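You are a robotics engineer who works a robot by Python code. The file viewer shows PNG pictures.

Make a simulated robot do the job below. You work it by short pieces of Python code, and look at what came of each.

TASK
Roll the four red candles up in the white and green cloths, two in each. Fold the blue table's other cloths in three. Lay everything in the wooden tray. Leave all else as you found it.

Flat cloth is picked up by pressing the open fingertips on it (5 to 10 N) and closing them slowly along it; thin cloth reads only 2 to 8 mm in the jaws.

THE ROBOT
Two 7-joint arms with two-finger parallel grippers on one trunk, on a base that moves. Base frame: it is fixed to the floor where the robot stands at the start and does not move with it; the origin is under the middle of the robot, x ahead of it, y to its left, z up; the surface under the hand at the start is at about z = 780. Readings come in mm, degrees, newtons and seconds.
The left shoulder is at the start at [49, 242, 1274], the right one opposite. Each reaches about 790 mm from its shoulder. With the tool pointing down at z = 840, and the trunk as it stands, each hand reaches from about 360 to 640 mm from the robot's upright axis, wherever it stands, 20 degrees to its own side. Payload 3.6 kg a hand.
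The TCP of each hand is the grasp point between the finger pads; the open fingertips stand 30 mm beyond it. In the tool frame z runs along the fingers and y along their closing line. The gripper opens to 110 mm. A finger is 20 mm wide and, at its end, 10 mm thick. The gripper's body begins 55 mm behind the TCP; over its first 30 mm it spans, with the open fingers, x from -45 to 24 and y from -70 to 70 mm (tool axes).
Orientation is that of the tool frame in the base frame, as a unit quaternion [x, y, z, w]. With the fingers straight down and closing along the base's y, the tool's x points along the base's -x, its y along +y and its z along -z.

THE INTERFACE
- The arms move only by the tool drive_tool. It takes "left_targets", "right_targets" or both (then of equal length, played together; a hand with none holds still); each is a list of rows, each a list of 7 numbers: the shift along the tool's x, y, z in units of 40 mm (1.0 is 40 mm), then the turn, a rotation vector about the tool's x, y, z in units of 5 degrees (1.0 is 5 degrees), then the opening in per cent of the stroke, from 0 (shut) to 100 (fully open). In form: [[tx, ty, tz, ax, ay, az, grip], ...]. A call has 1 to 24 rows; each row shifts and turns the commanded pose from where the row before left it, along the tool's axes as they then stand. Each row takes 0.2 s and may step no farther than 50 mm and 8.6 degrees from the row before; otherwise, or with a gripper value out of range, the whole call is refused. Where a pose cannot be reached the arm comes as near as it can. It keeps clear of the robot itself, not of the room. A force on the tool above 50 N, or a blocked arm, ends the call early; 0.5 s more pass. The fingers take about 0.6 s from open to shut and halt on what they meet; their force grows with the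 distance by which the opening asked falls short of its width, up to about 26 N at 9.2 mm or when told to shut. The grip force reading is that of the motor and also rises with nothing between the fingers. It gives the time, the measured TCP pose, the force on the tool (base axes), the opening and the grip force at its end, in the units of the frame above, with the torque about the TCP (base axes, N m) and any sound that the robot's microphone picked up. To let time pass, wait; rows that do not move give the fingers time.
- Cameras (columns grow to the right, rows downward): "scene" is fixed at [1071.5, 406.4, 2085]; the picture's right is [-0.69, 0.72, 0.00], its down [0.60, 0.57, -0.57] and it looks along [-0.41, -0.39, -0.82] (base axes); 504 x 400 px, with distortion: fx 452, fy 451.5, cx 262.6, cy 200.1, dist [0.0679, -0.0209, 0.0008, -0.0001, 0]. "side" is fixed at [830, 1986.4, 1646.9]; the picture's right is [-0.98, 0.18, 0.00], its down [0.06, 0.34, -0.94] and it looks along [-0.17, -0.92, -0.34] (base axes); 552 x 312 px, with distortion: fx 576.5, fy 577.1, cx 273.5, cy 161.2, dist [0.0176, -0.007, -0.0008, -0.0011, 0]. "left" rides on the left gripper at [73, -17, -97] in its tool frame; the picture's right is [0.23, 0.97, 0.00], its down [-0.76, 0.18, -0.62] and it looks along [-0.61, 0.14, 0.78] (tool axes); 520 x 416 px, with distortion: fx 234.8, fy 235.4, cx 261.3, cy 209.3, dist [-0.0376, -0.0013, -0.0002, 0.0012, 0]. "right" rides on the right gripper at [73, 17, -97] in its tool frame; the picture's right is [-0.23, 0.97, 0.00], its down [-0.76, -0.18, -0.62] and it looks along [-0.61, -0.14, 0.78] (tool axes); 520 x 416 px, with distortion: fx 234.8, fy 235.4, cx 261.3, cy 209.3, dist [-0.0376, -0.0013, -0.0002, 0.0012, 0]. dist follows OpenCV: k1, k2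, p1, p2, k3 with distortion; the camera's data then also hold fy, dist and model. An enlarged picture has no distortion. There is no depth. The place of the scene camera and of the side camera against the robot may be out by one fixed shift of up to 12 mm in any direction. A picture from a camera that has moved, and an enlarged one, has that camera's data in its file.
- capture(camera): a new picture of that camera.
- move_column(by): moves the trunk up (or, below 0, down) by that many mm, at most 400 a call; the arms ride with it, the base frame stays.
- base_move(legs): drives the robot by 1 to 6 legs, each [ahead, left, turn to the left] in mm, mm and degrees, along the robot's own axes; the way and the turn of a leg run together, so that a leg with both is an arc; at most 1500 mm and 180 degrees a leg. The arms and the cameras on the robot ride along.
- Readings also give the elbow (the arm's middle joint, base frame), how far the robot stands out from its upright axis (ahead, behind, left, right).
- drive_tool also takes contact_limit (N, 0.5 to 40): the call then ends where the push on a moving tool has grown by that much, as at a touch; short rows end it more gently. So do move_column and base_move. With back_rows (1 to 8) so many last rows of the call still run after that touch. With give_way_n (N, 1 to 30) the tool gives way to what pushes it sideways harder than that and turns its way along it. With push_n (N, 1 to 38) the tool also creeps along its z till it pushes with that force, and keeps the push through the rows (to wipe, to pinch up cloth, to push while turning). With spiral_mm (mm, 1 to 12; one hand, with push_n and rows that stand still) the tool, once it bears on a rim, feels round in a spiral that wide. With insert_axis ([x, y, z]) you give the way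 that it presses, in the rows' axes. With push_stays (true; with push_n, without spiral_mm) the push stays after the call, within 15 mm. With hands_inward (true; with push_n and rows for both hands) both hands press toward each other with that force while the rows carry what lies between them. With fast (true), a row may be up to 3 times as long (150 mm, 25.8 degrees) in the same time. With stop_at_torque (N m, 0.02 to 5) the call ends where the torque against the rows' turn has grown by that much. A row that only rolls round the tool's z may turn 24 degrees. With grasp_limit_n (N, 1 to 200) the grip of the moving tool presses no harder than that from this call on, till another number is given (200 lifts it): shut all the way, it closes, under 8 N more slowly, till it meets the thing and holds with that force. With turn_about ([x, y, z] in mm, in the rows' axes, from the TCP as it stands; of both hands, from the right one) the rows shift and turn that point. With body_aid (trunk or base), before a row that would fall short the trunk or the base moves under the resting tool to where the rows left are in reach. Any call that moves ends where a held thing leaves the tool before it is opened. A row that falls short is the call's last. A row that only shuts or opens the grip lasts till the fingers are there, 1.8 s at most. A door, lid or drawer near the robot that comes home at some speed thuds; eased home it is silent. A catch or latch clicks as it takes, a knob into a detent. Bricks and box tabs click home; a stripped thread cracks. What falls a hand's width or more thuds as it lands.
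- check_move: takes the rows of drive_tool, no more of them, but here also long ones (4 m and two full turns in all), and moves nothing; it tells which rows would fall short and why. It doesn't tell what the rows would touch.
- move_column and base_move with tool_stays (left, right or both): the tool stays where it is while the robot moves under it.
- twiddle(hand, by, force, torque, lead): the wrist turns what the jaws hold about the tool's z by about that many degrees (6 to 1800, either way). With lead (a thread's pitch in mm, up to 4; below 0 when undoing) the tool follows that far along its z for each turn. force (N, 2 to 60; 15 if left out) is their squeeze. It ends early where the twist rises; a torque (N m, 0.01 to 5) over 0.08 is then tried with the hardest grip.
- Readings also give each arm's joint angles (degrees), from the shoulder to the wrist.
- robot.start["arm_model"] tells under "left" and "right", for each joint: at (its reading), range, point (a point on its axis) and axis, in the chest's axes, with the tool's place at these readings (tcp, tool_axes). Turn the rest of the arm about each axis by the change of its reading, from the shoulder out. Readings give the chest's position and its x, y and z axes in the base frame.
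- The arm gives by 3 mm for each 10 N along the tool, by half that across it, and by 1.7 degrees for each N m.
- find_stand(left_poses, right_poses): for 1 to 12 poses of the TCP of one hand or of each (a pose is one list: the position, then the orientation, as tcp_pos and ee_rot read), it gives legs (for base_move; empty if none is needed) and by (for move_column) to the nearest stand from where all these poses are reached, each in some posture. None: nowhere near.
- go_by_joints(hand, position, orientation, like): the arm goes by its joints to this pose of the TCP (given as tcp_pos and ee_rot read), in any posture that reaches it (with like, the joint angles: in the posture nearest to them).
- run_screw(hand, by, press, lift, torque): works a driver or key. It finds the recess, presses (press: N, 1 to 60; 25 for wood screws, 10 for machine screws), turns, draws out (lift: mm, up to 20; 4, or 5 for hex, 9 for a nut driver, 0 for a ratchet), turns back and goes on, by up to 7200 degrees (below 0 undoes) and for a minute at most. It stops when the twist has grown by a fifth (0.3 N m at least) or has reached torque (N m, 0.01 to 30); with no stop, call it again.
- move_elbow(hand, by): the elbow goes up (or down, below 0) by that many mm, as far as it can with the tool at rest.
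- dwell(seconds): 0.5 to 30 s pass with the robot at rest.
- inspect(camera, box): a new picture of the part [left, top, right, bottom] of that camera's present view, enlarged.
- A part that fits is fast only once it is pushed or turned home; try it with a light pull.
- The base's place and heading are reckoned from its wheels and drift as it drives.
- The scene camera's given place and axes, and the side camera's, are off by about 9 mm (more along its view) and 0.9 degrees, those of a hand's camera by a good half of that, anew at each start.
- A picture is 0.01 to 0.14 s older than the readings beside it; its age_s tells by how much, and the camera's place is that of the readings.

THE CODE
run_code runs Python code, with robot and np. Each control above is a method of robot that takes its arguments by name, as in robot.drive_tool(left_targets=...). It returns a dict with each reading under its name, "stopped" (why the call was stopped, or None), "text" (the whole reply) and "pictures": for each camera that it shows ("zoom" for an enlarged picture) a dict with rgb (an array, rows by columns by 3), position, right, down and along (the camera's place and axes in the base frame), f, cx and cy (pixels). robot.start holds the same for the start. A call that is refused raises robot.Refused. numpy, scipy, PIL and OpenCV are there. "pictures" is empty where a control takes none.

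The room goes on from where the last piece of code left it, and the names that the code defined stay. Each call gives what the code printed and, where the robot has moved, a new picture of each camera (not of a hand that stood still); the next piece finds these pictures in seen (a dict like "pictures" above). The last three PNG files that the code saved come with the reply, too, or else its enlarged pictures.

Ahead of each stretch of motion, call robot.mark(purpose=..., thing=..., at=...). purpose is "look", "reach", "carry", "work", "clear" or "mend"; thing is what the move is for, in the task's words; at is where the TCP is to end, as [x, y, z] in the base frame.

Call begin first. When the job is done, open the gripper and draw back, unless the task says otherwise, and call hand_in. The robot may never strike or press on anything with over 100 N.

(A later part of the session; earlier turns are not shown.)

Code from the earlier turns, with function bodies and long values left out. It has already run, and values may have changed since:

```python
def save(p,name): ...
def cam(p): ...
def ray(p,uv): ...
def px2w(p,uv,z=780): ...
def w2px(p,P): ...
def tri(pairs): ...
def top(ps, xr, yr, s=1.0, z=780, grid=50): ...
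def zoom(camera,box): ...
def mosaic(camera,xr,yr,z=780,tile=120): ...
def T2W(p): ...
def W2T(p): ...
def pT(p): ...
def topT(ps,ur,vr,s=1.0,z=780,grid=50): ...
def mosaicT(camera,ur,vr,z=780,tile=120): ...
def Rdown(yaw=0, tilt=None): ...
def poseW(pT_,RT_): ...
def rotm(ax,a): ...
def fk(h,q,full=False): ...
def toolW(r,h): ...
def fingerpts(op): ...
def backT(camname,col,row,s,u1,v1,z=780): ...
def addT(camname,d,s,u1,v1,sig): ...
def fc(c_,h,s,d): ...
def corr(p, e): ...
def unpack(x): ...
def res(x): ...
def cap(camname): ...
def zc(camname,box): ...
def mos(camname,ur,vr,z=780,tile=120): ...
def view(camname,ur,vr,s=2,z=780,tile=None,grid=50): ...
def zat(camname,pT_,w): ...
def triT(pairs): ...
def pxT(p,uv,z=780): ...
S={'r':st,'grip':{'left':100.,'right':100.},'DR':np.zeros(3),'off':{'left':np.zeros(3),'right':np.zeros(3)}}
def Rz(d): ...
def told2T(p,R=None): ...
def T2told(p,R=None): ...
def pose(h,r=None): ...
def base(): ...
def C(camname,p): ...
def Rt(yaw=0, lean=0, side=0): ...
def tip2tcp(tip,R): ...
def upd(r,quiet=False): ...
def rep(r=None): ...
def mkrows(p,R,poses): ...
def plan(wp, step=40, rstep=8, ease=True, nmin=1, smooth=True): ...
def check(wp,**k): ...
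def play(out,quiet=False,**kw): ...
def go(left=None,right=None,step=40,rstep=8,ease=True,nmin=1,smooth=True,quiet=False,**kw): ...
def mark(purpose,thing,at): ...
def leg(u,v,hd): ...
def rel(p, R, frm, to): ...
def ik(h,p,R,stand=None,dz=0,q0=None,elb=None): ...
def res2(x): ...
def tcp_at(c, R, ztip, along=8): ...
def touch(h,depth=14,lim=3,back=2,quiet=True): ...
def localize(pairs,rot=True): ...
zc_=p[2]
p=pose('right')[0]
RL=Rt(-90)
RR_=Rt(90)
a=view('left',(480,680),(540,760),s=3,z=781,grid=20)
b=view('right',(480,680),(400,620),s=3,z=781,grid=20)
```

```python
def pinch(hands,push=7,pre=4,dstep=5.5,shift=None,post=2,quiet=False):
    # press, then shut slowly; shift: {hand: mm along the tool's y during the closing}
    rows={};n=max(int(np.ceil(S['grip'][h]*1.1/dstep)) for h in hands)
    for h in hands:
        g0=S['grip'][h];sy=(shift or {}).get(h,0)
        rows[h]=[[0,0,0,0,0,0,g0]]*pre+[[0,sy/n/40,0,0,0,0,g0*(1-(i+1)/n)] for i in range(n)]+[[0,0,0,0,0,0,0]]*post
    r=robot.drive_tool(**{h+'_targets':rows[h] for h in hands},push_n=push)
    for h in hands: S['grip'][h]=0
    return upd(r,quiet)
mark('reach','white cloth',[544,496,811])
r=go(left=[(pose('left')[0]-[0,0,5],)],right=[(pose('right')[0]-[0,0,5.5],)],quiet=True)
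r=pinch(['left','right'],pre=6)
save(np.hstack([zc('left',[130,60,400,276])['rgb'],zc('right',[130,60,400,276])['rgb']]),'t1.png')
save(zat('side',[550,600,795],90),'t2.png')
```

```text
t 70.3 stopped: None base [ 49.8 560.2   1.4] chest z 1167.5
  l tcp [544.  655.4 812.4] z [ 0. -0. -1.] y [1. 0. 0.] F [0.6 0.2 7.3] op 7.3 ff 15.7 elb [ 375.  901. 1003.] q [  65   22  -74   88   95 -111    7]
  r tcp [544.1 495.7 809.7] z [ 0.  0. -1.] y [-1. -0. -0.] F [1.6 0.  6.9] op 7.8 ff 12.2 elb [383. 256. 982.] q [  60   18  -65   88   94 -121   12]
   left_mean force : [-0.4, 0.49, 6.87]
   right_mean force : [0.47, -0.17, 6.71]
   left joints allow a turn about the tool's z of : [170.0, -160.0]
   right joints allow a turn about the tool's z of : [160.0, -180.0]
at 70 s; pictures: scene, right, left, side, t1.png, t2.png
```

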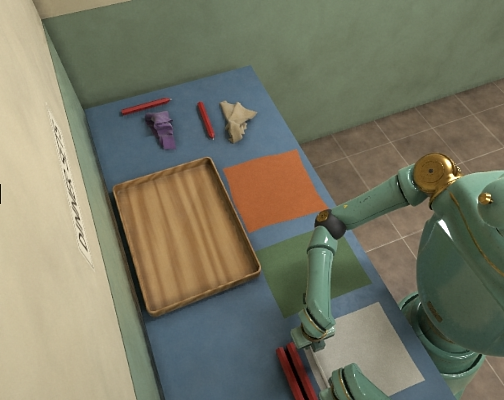

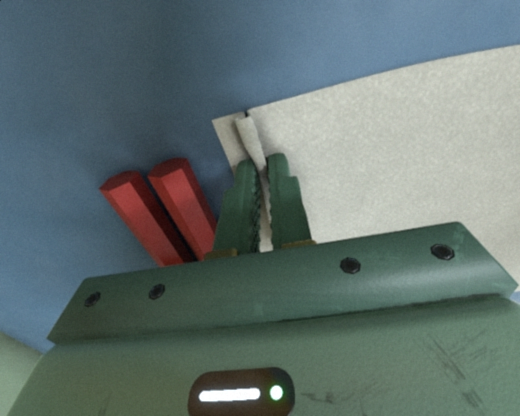

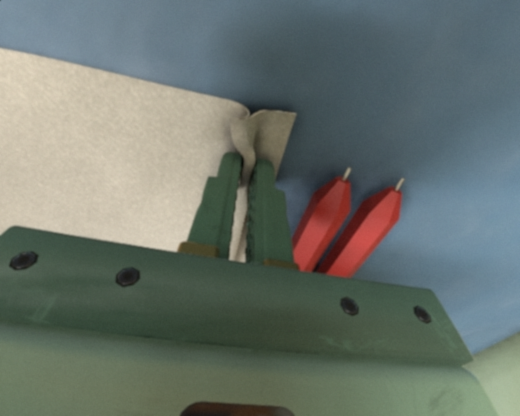

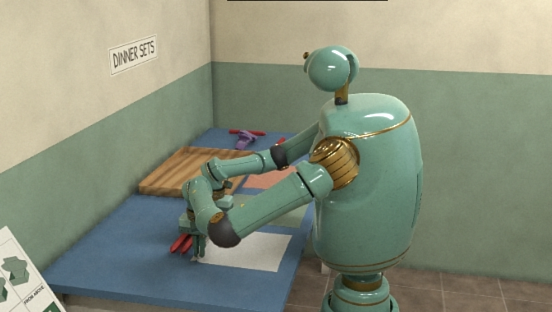

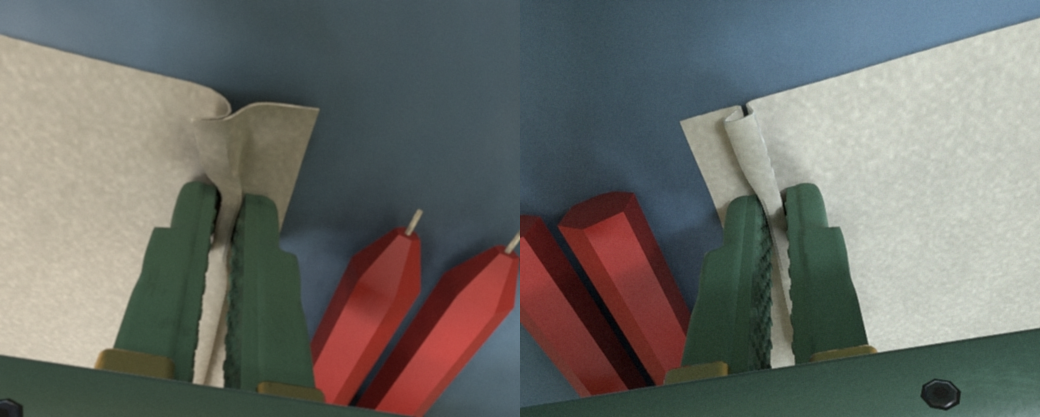

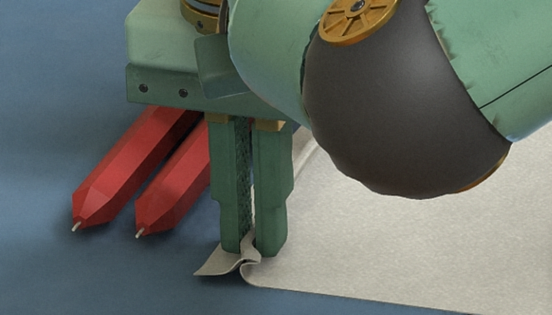

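```python
def both(pts,vl,vr,Rl=None,Rr=None,**k):
    # pts: (u,z[,opening]) for both hands
    return go(left=[([p[0],vl,p[1]],Rl,p[2] if len(p)>2 else None) for p in pts],right=[([p[0],vr,p[1]],Rr,p[2] if len(p)>2 else None) for p in pts],**k)
S['off']['left'][2]-=1.3;S['off']['right'][2]+=1.3
mark('work','white cloth',[632,496,843])
r=both([(546,835),(575,862),(612,858),(632,843)],656,495.5,step=20)
save(np.hstack([zc('left',[130,60,400,276])['rgb'],zc('right',[130,60,400,276])['rgb']]),'t1.png')
save(zat('side',[600,620,805],90),'t2.png')
```

```text
t 72.4 stopped: None base [ 49.7 560.2   1.4] chest z 1167.4
  l tcp [631.4 656.7 840.3] z [-0.01  0.   -1.  ] y [ 1.    0.   -0.01] F [ 0.  -0.8  0. ] op 7.3 ff 15.2 elb [ 405.  850. 1035.] q [  73   12  -69   63   96 -111   -9]
  r tcp [631.5 495.  839.1] z [-0.  0. -1.] y [-1.  0.  0.] F [0.  1.2 0. ] op 7.8 ff 12.1 elb [ 414.  302. 1021.] q [  70   10  -61   64   93 -118   -4]
   left joints allow a turn about the tool's z of : [160.0, -180.0]
   right joints allow a turn about the tool's z of : [170.0, -160.0]
at 72 s; pictures: scene, right, left, side, t1.png, t2.png
```

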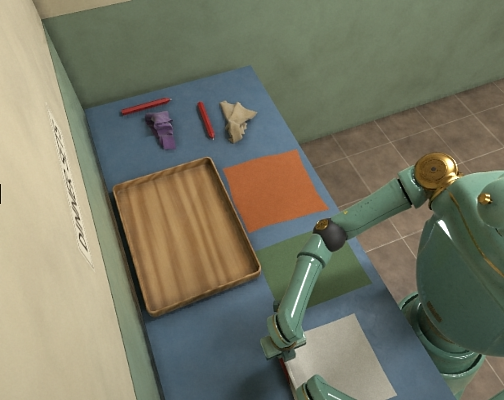

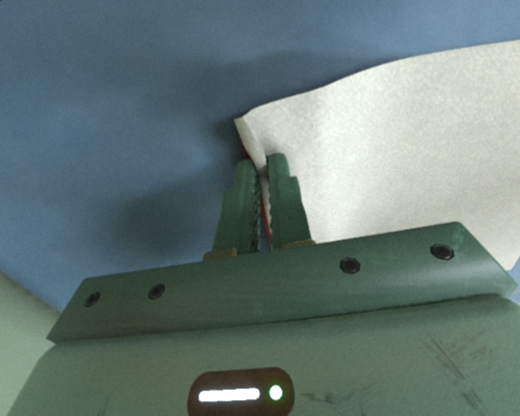

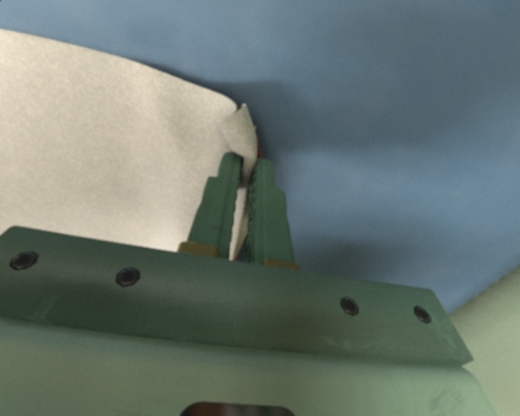

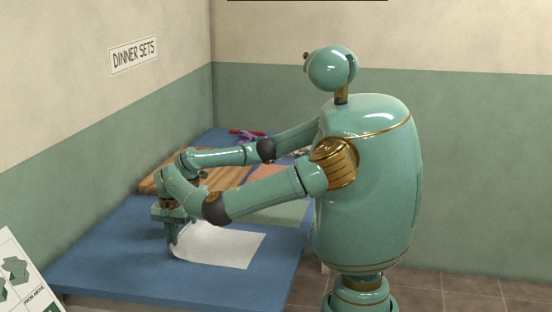

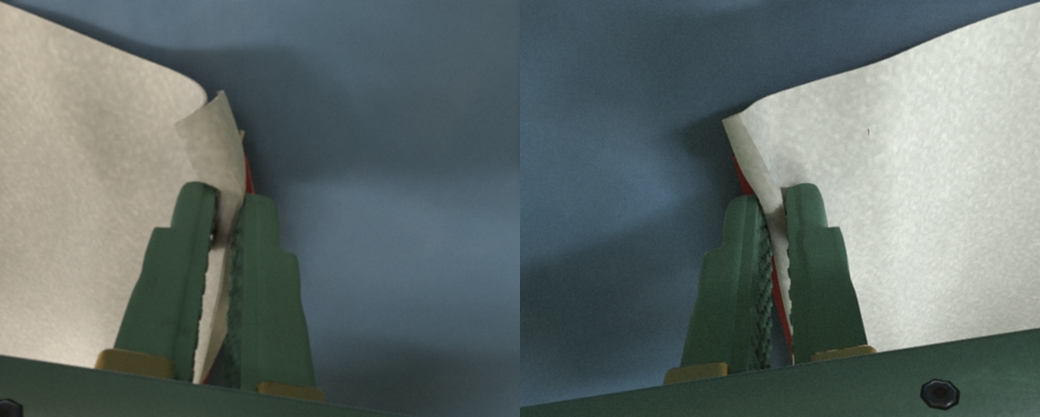

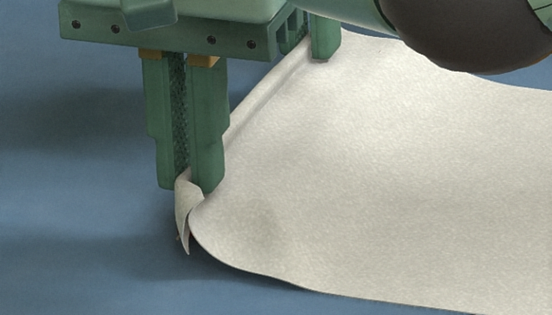

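```python
mark('work','white cloth',[650,496,838])
r=both([(632,837,7.5),(650,837,44)],656,495.5,nmin=6,ease=False,smooth=False)
save(np.hstack([zc('left',[130,60,400,276])['rgb'],zc('right',[130,60,400,276])['rgb']]),'t1.png')
save(zat('side',[610,640,800],80),'t2.png')
```

```text
t 74.2 stopped: None base [ 49.7 560.2   1.4] chest z 1167.4
  l tcp [650.5 655.5 837.3] z [-0. -0. -1.] y [ 1.  0. -0.] F [-0.   0.3  0.2] op 44.3 ff 0.1 elb [ 411.  831. 1040.] q [  74    8  -68   55   94 -108  -15]
  r tcp [650.1 495.6 836.5] z [-0.  0. -1.] y [-1.   -0.01  0.  ] F [0.4 0.3 0. ] op 43.7 ff 0.0 elb [ 420.  319. 1030.] q [  72    6  -60   56   90 -114  -11]
   left joints allow a turn about the tool's z of : [150.0, -190.0]
   right joints allow a turn about the tool's z of : [180.0, -160.0]
at 74 s; pictures: scene, right, left, side, t1.png, t2.png
```

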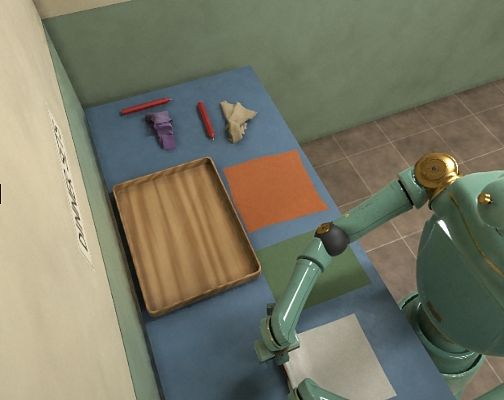

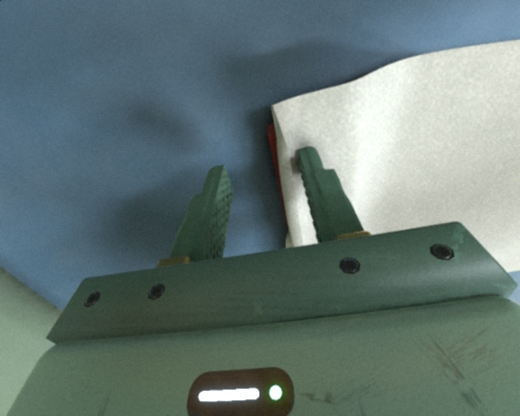

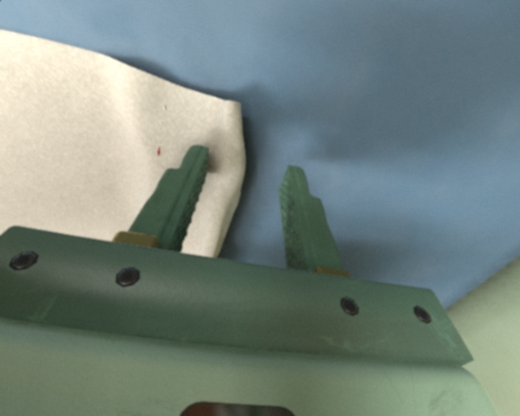

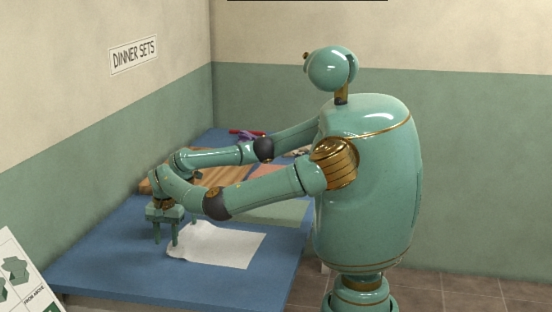

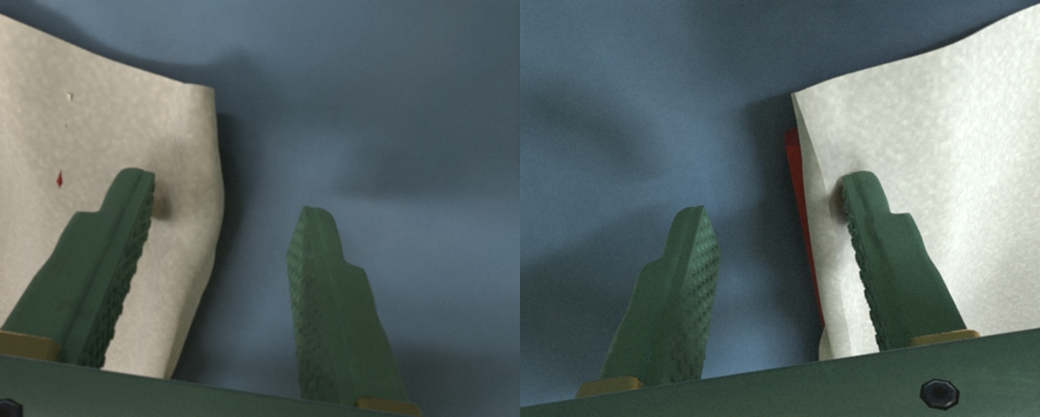

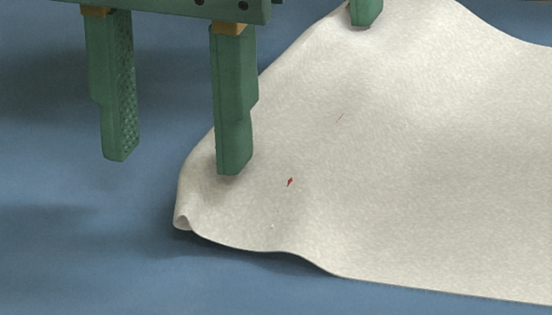

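```python
save(zat('scene',[630,540,795],100),'t1.png')
a=view('left',(540,700),(560,740),s=4,z=795,grid=20);b=view('right',(540,700),(420,600),s=4,z=795,grid=20)
save(np.hstack([a,b]),'t2.png')
save(np.hstack([zc('left',[190,80,280,152])['rgb'],zc('right',[235,85,325,157])['rgb'],zc('right',[245,185,325,249])['rgb']]),'t3.png')
```

```text
at 74 s; pictures: t1.png, t2.png, t3.png
```

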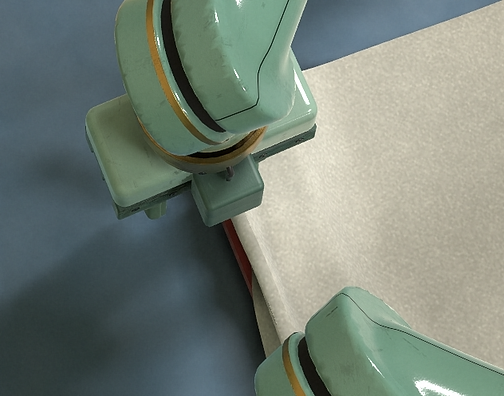

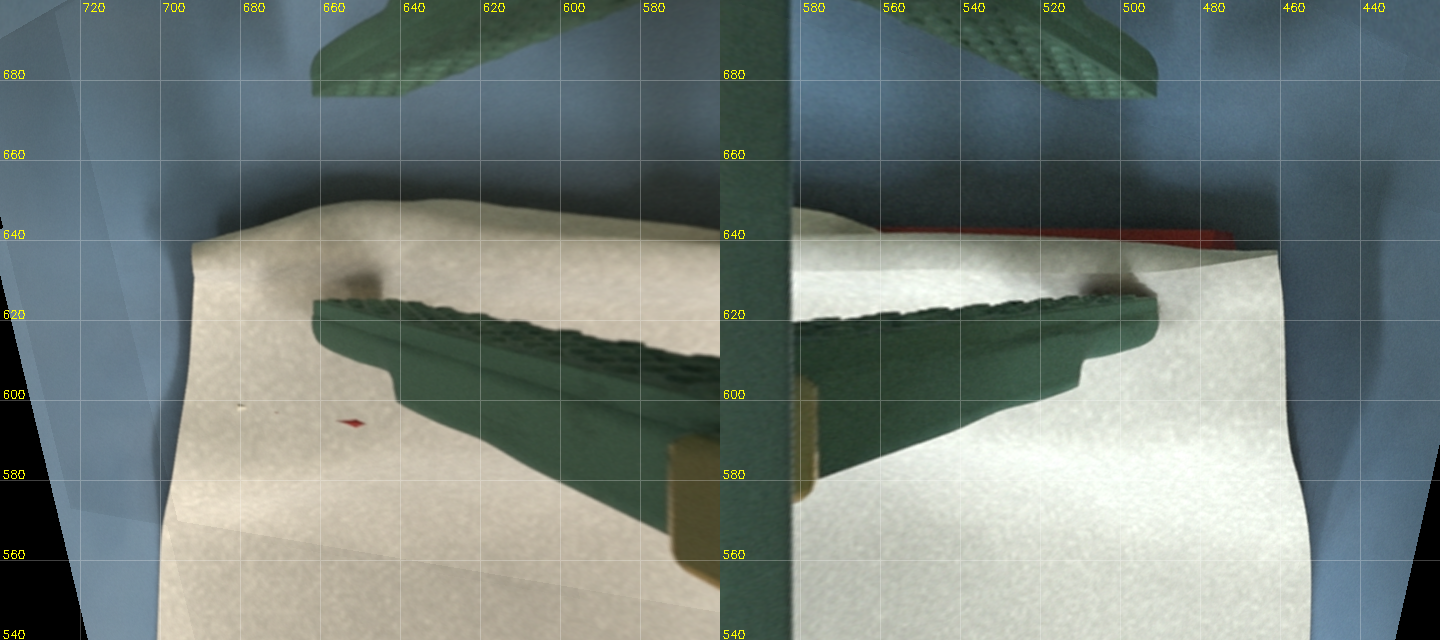

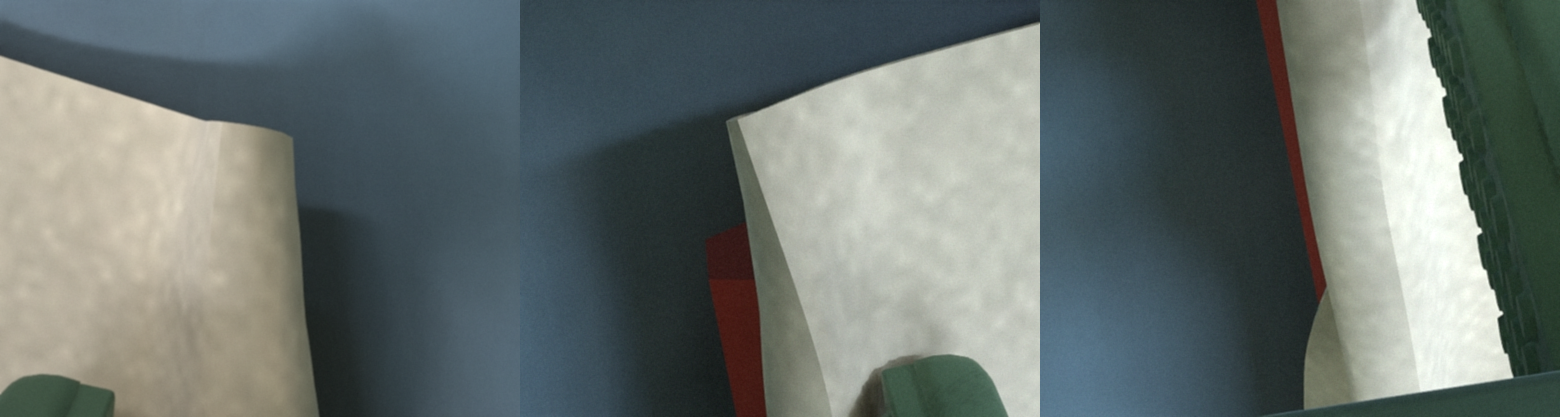

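```python
p=pose('right')[0]
mark('mend','white cloth',[678,508,822])
r=go(right=[([650,508,p[2]+1],)],quiet=True)
r=touch('right',10,lim=1.5,back=0,quiet=False)
save(zc('right',[150,60,390,252]),'t1.png')
```

```text
t 75.9 stopped: stopped in row 4 (right hand): the force on the tool changed by as much as was asked; the commanded pose now lies on the row's line, as far along as the tool got base [ 49.8 560.2   1.4] chest z 1167.4
  l tcp [650.4 655.6 837.2] z [-0. -0. -1.] y [ 1.  0. -0.] F [-0.   0.1  0.1] op 44.3 ff 0.0 elb [ 411.  831. 1040.] q [  74    8  -68   55   94 -108  -15]
  r tcp [650.9 508.5 834.3] z [-0.  0. -1.] y [-1.   -0.01  0.  ] F [0.4 0.1 0.2] op 43.7 ff 0.1 elb [ 421.  332. 1032.] q [  72    4  -60   53   89 -113  -11]
   right joints allow a turn about the tool's z of : [180.0, -160.0]
   stopped in row 4 (right hand) : the force on the tool changed by as much as was asked; the commanded pose now lies on the row's line, as far along as the tool got
right touch: stopped in row 4 (right hand): the force on the tool changed by as much as was asked; the commanded pose now lies on the row's line, as far along as the tool got tip z [650.9 508.6 804.3] [0.4, -0.1, 0.2]
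at 76 s; pictures: scene, right, side, t1.png
```

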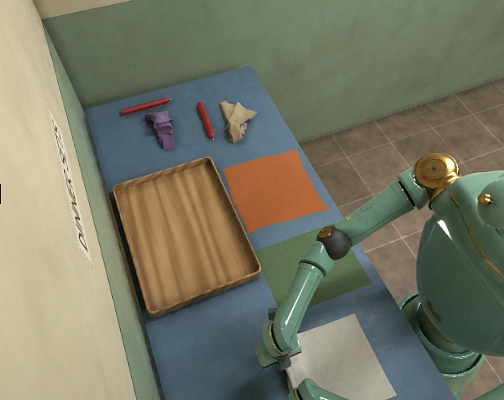

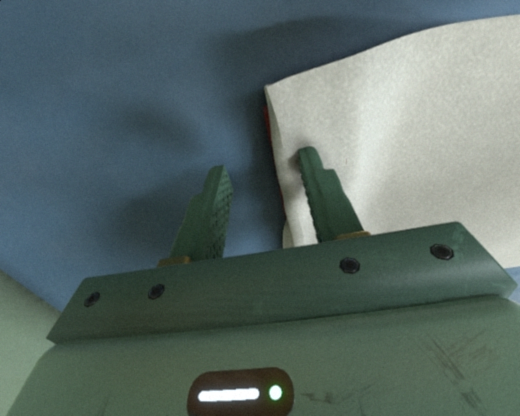

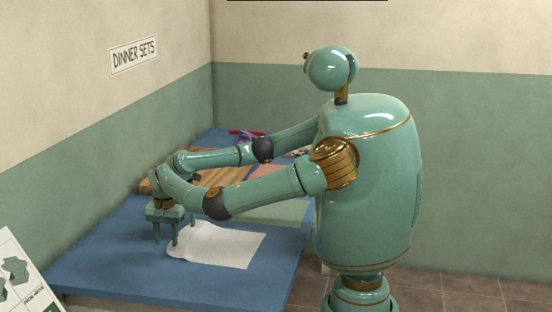

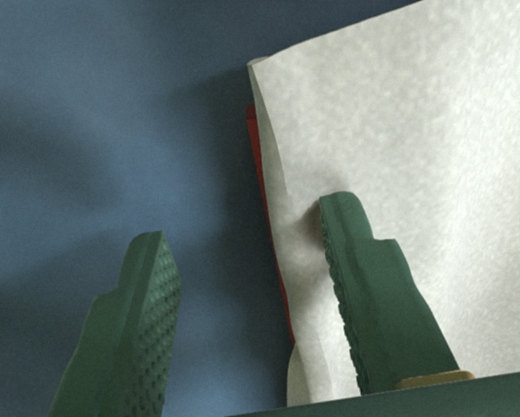

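```python
r=go(right=[([651,508.5,832.2],),([666,508.5,832.2],),([674,508.5,829],),([680,508.5,821],)],step=5,smooth=False,ease=False)
save(zc('right',[150,60,390,252]),'t1.png')
save(zat('scene',[630,540,795],100),'t2.png')
save(zat('side',[620,600,800],80),'t3.png')
```

```text
t 77.9 stopped: None base [ 49.8 560.2   1.4] chest z 1167.3
  l tcp [650.6 655.7 837.2] z [-0. -0. -1.] y [ 1.  0. -0.] F [-0.1  0.4 -0.1] op 44.3 ff 0.0 elb [ 411.  831. 1040.] q [  74    8  -68   55   94 -108  -15]
  r tcp [680.1 508.7 821. ] z [-0.  0. -1.] y [-1.   -0.01  0.  ] F [ 0.2  0.5 -0.2] op 43.7 ff 0.0 elb [ 426.  375. 1056.] q [  76   -4  -60   32   84 -103  -26]
   right joints allow a turn about the tool's z of : [200.0, -140.0]
at 78 s; pictures: scene, right, side, t1.png, t2.png, t3.png
```

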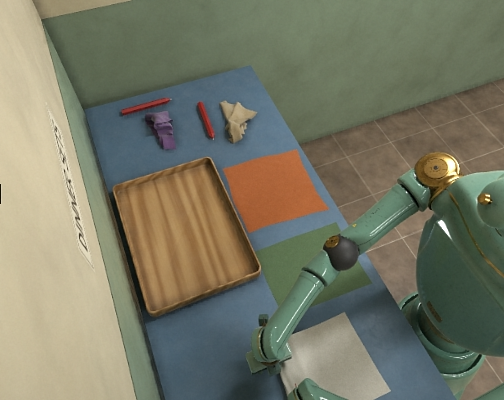

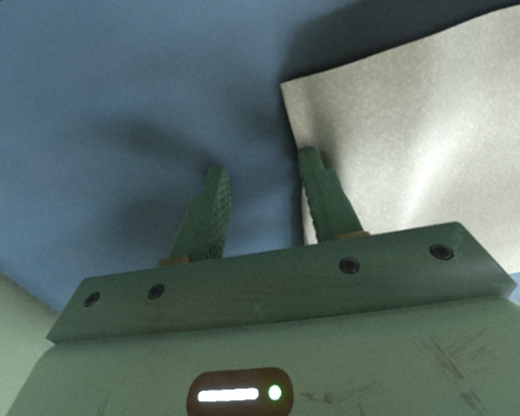

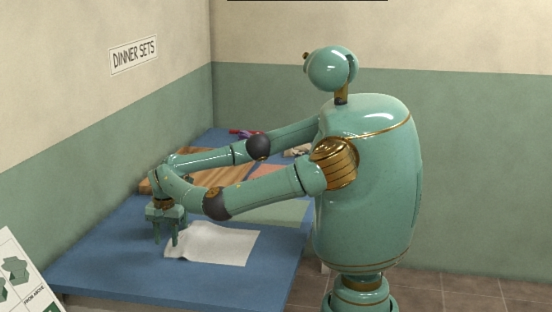

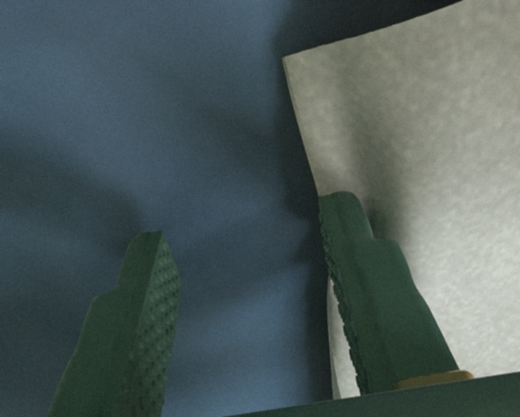

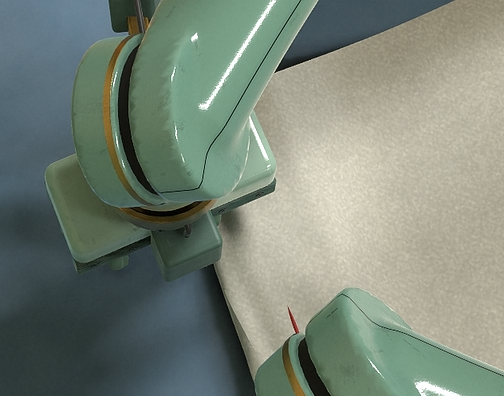

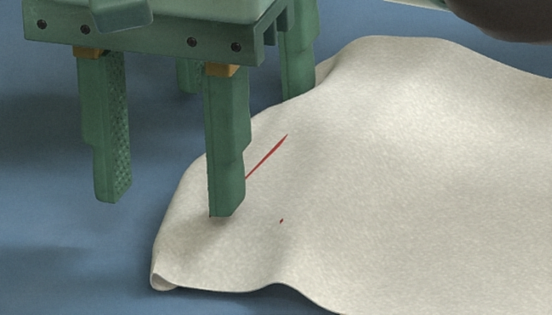

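```python
a=view('scene',(330,720),(400,740),s=2,z=782,grid=20);b=view('side',(330,720),(400,740),s=2,z=782,grid=20,tile=100)
save(np.hstack([a,b]),'t1.png')
a=view('left',(540,700),(560,740),s=4,z=788,grid=20);b=view('right',(540,700),(420,600),s=4,z=788,grid=20)
save(np.hstack([a,b]),'t2.png')
save(np.hstack([zat('side',[640,695,790],45)['rgb'][:312],zc('right',[255,60,345,132])['rgb'][:312]]),'t3.png')
```

```text
at 78 s; pictures: t1.png, t2.png, t3.png
```

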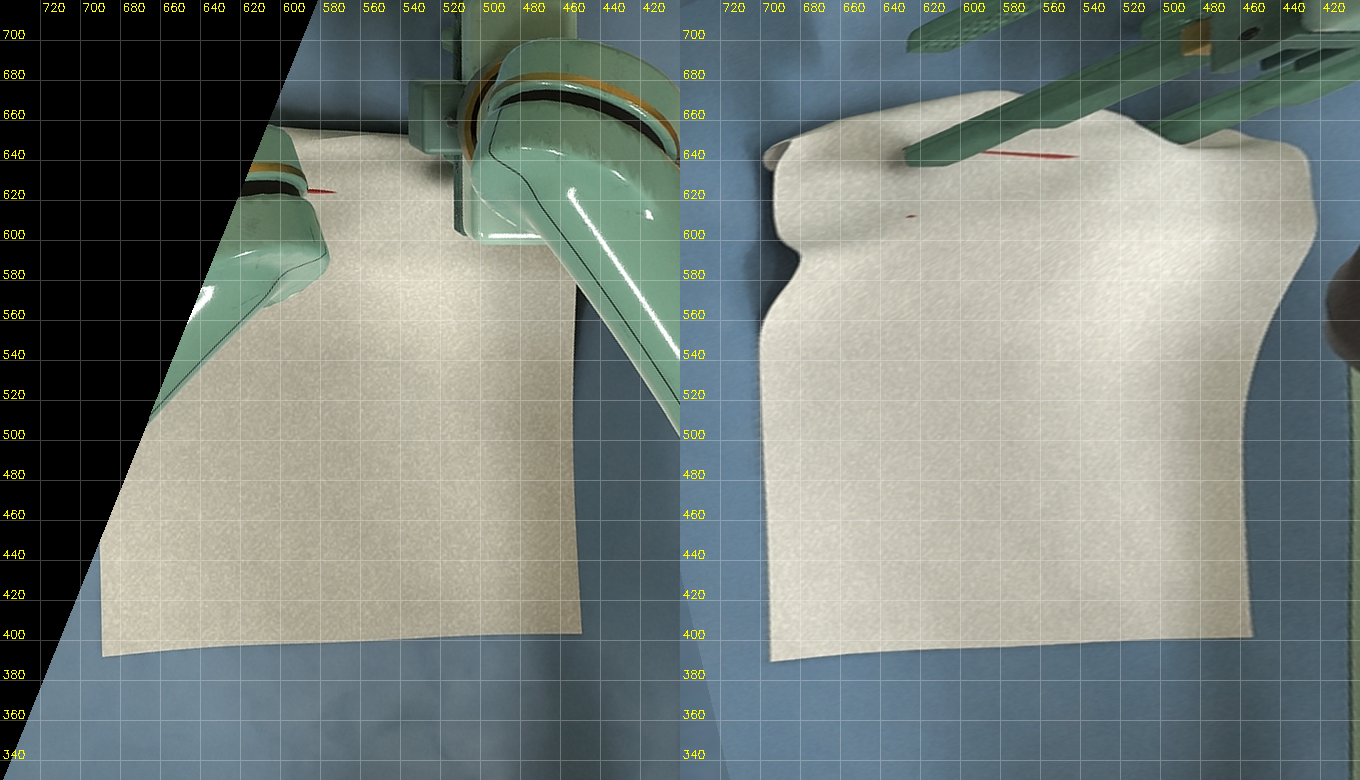

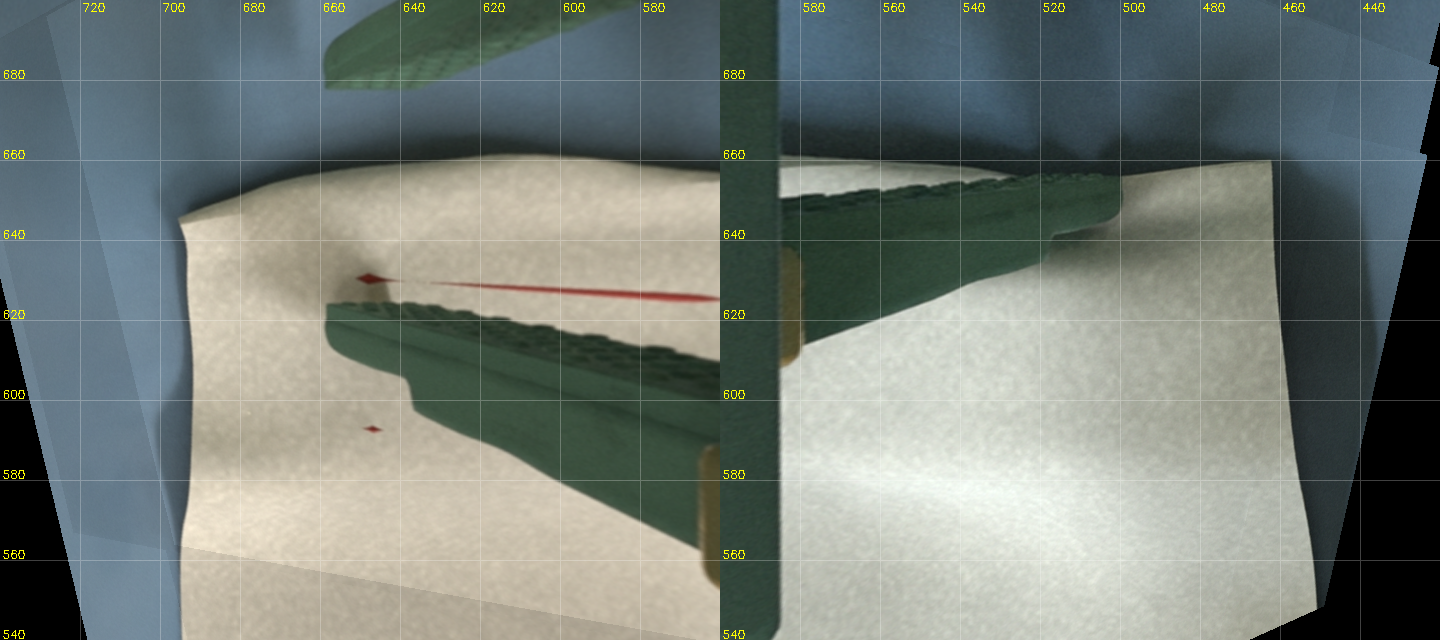

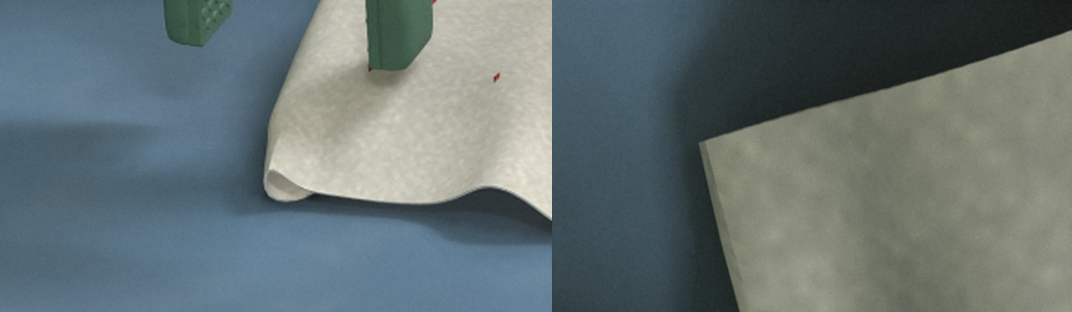

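```python
mark('reach','white cloth with two red candles',[613,506,814])
pl=pose('left')[0];pr=pose('right')[0]
r=go(left=[(pl+[0,0,8],None,44),([635,645,850],None,75),([611,632,846],None,110),([611,632,815],None,110)],
     right=[(pr+[3,0,22],None,44),([650,507,851],None,75),([611,506,846],None,110),([611,506,815],None,110)],step=16,quiet=True)
r=both([(598,814.5,84),(612,814.5,58)],632,506,nmin=10,ease=False,smooth=False,quiet=True)
r=both([(614,814.5,0)],632,506,grasp_limit_n=13)
save(np.hstack([zc('left',[130,30,400,246])['rgb'],zc('right',[130,30,400,246])['rgb']]),'t1.png')
save(zat('side',[610,620,800],80),'t2.png')
```

```text
t 83.6 stopped: None base [ 49.8 560.2   1.4] chest z 1167.4
  l tcp [613.5 632.  814.4] z [-0. -0. -1.] y [ 1. -0. -0.] F [-1.3  0.1  0.2] op 45.5 ff 12.4 elb [ 400.  838. 1019.] q [  70   10  -70   64   93 -108   -7]
  r tcp [614.  506.3 814.5] z [-0.  0. -1.] y [-1. -0.  0.] F [0.8 0.2 0.1] op 45.6 ff 12.0 elb [ 405.  307. 1002.] q [  66    9  -60   66   89 -117   -3]
   left joints allow a turn about the tool's z of : [160.0, -180.0]
   right joints allow a turn about the tool's z of : [170.0, -160.0]
at 84 s; pictures: scene, right, left, side, t1.png, t2.png
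```

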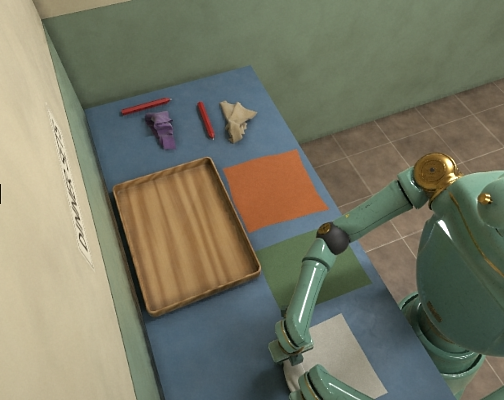

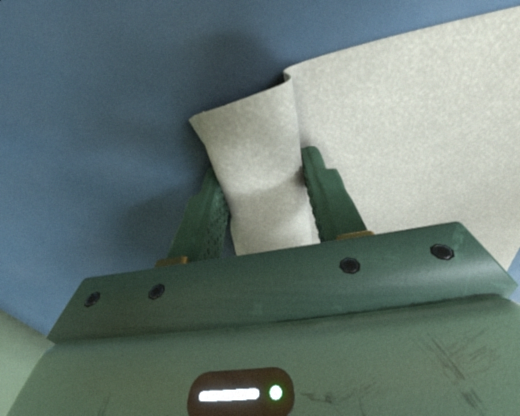

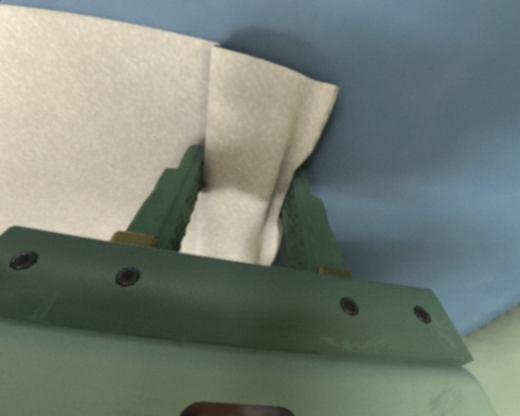

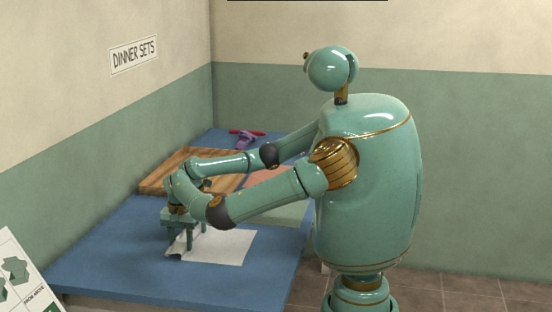

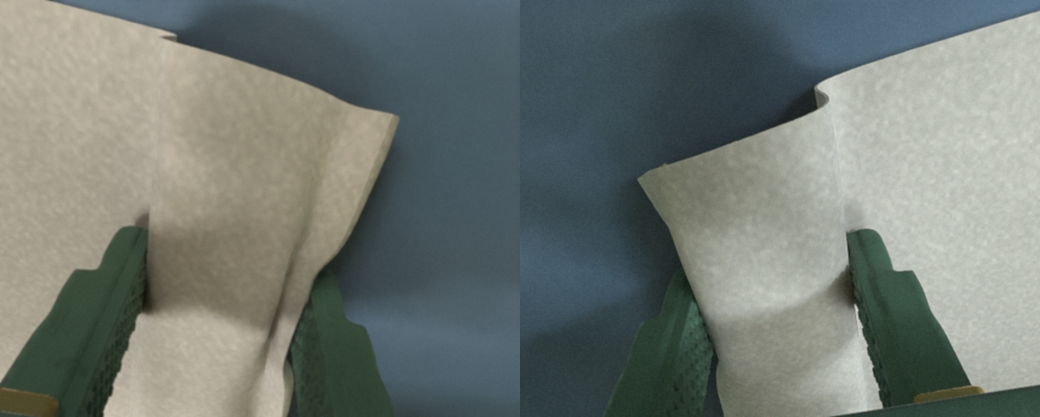

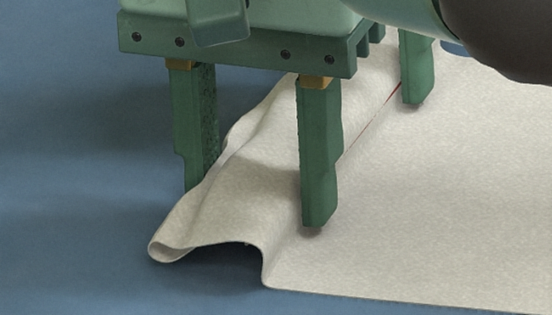

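```python
F0={h:np.array(S['r'][h+'_wrist_force']) for h in('left','right')}
mark('work','white cloth with two red candles',[614,506,845])
r=both([(614,845),(614,845),(614,845)],632,506,step=15,nmin=6,ease=False)
save(np.hstack([zc('left',[130,30,400,246])['rgb'],zc('right',[130,30,400,246])['rgb']]),'t1.png')
save(zat('side',[610,620,810],80),'t2.png')
```

```text
t 85.5 stopped: None base [ 49.8 560.2   1.4] chest z 1167.4
  l tcp [614.9 632.2 843.9] z [-0. -0. -1.] y [ 1. -0. -0.] F [-1.7 -0.7 -0.8] op 45.9 ff 13.4 elb [ 405.  844. 1032.] q [  72   11  -70   68   97 -112   -3]
  r tcp [614.2 506.4 845.1] z [-0. -0. -1.] y [-1. -0.  0.] F [ 1.9  1.4 -1. ] op 46.4 ff 14.3 elb [ 412.  301. 1014.] q [  68   10  -60   69   94 -122    2]
   left joints allow a turn about the tool's z of : [170.0, -180.0]
   right joints allow a turn about the tool's z of : [170.0, -170.0]
at 86 s; pictures: scene, right, left, side, t1.png, t2.png
```

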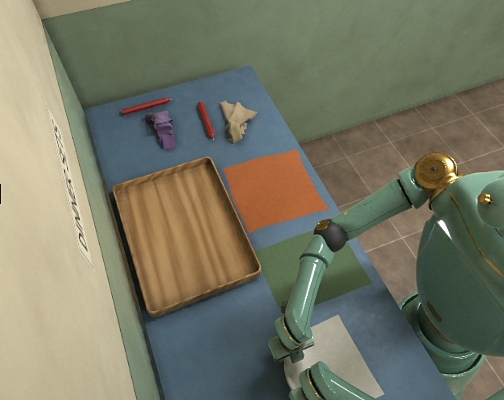

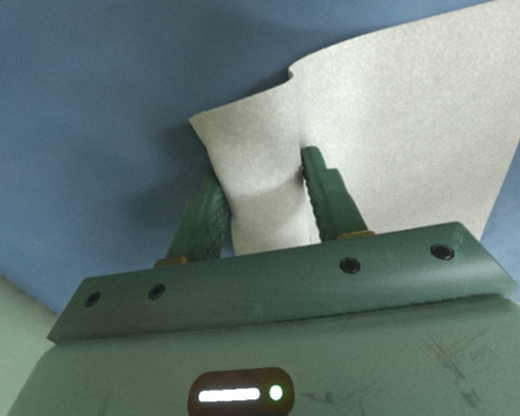

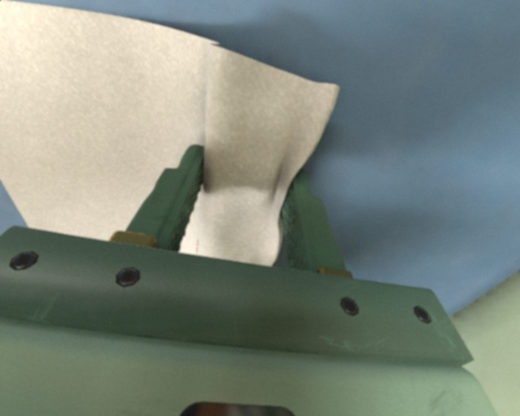

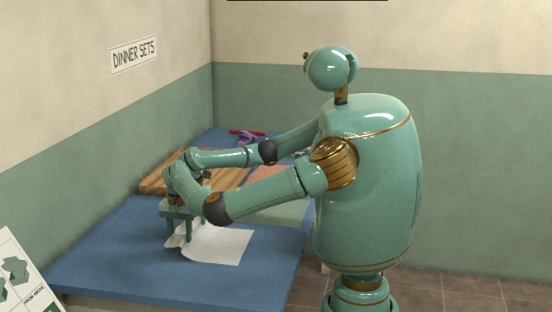

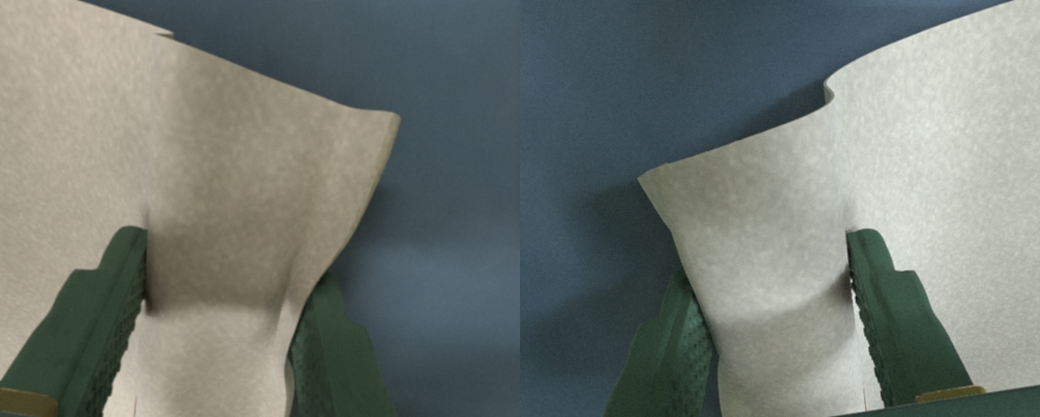

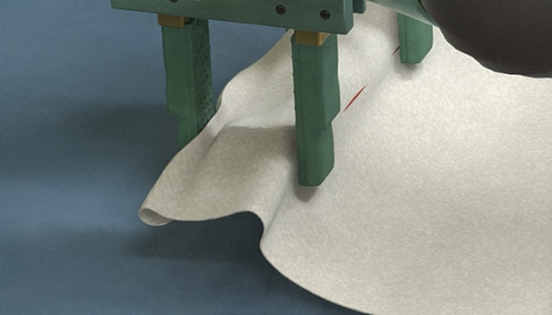

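```python
pts=[(620,920),(640,990),(632,1008),(600,990),(520,905),(452,838),(436,820)]
wp={'left':[([p[0],632,p[1]],) for p in pts],'right':[([p[0],506.3,p[1]],) for p in pts]}
c=check(wp,step=25)
if 'every row' in c['text']:
    mark('work','white cloth with two red candles',[436,506,820])
    r=go(**wp,step=25)
    save(np.hstack([zc('left',[130,30,400,246])['rgb'],zc('right',[130,30,400,246])['rgb']]),'t1.png')
    save(zat('side',[510,600,800],130),'t2.png')
```

```text
19 rows: every row is in reach
t 89.8 stopped: None base [ 49.8 560.2   1.4] chest z 1167.5
  l tcp [434.7 632.2 821.3] z [ 0.   -0.01 -1.  ] y [1.   0.01 0.  ] F [3.3 0.5 1.1] op 45.9 ff 13.8 elb [361. 922. 996.] q [  64   26  -81  113   96 -116   30]
  r tcp [435.8 506.5 820.5] z [-0. -0. -1.] y [-1.   -0.01  0.  ] F [-2.2  0.3  2. ] op 46.2 ff 13.5 elb [368. 228. 975.] q [  58   24  -74  112   99 -126   35]
   left joints allow a turn about the tool's z of : [200.0, -140.0]
   right joints allow a turn about the tool's z of : [140.0, -210.0]
at 90 s; pictures: scene, right, left, side, t1.png, t2.png
```

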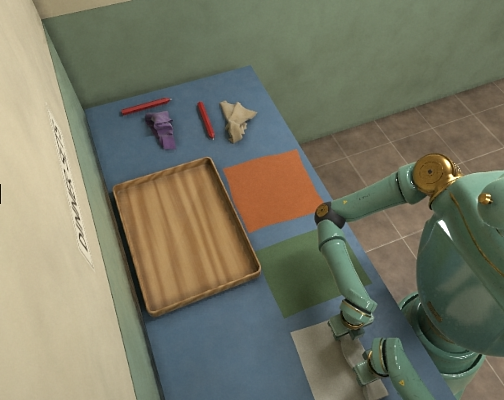

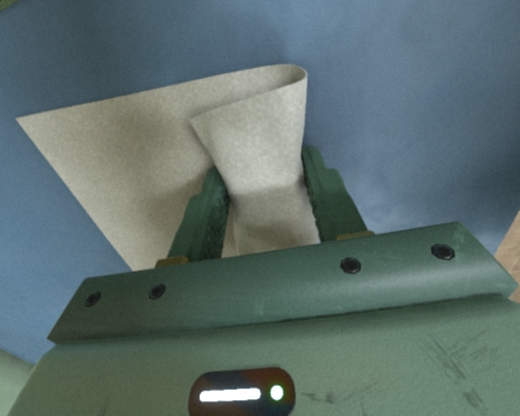

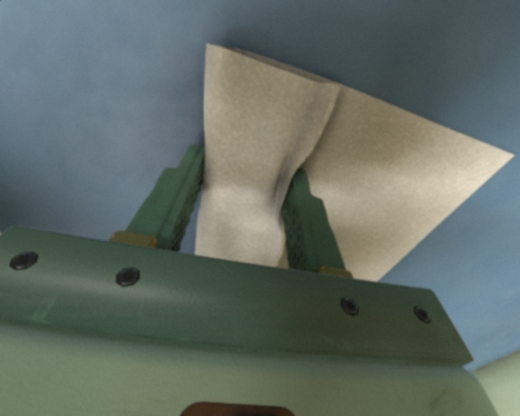

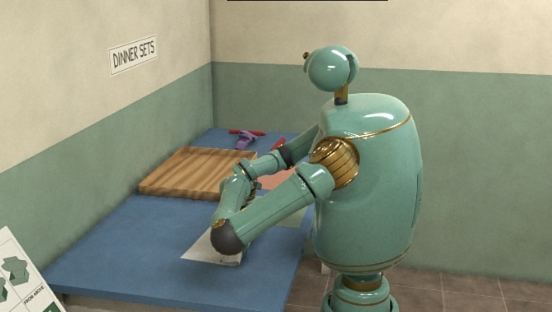

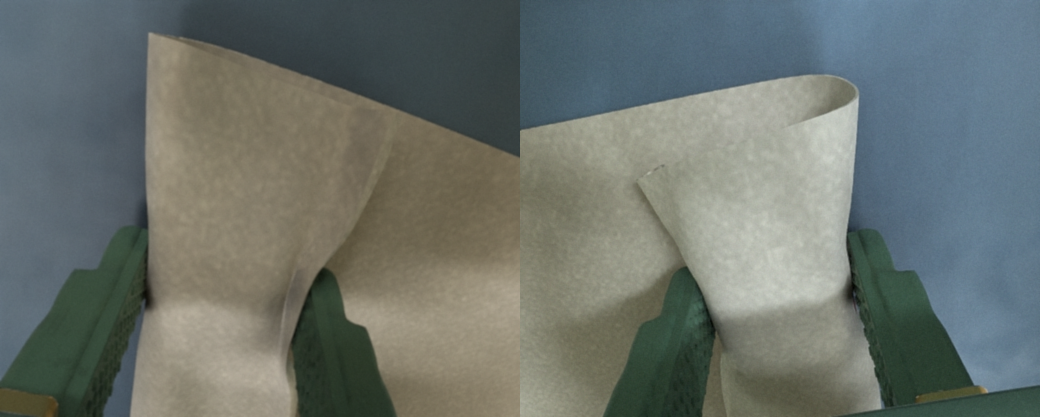

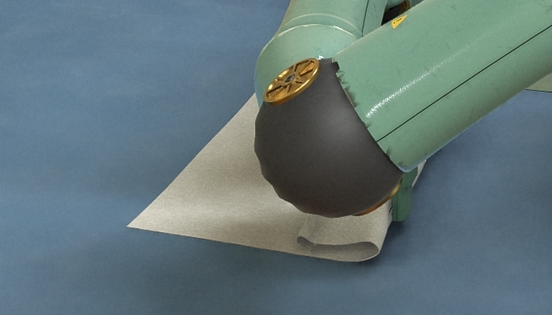

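```python
mark('reach','white cloth',[570,498,826])
r=both([(436,821,60)],632,506.4,nmin=3,ease=False,quiet=True,grasp_limit_n=200)
r=go(left=[([437,632,850],None,60),([480,640,862],None,45),([545,652,848],None,26),([566,656,828],None,26)],
     right=[([437,506,850],None,60),([480,504,862],None,45),([545,499,848],None,26),([566,498,828],None,26)],step=30)
a=view('left',(380,640),(560,760),s=3,z=781,grid=20);b=view('right',(380,640),(400,600),s=3,z=781,grid=20)
save(np.hstack([a,b]),'t1.png')
save(zat('side',[490,620,790],110),'t2.png')
```

```text
t 98.5 stopped: None base [ 49.7 560.2   1.4] chest z 1167.5
  l tcp [566.2 655.7 827.8] z [-0.01 -0.   -1.  ] y [ 1.   -0.   -0.01] F [-0.1  0.4  0.2] op 25.5 ff 0.1 elb [ 386.  892. 1015.] q [  68   20  -72   84   98 -112    4]
  r tcp [565.9 498.6 828.2] z [ 0.  0. -1.] y [-1. -0. -0.] F [ 0.2  0.1 -0.6] op 26.5 ff 0.1 elb [394. 266. 994.] q [  63   16  -63   84   96 -123   10]
   left joints allow a turn about the tool's z of : [170.0, -170.0]
   right joints allow a turn about the tool's z of : [160.0, -180.0]
at 99 s; pictures: scene, right, left, side, t1.png, t2.png
```

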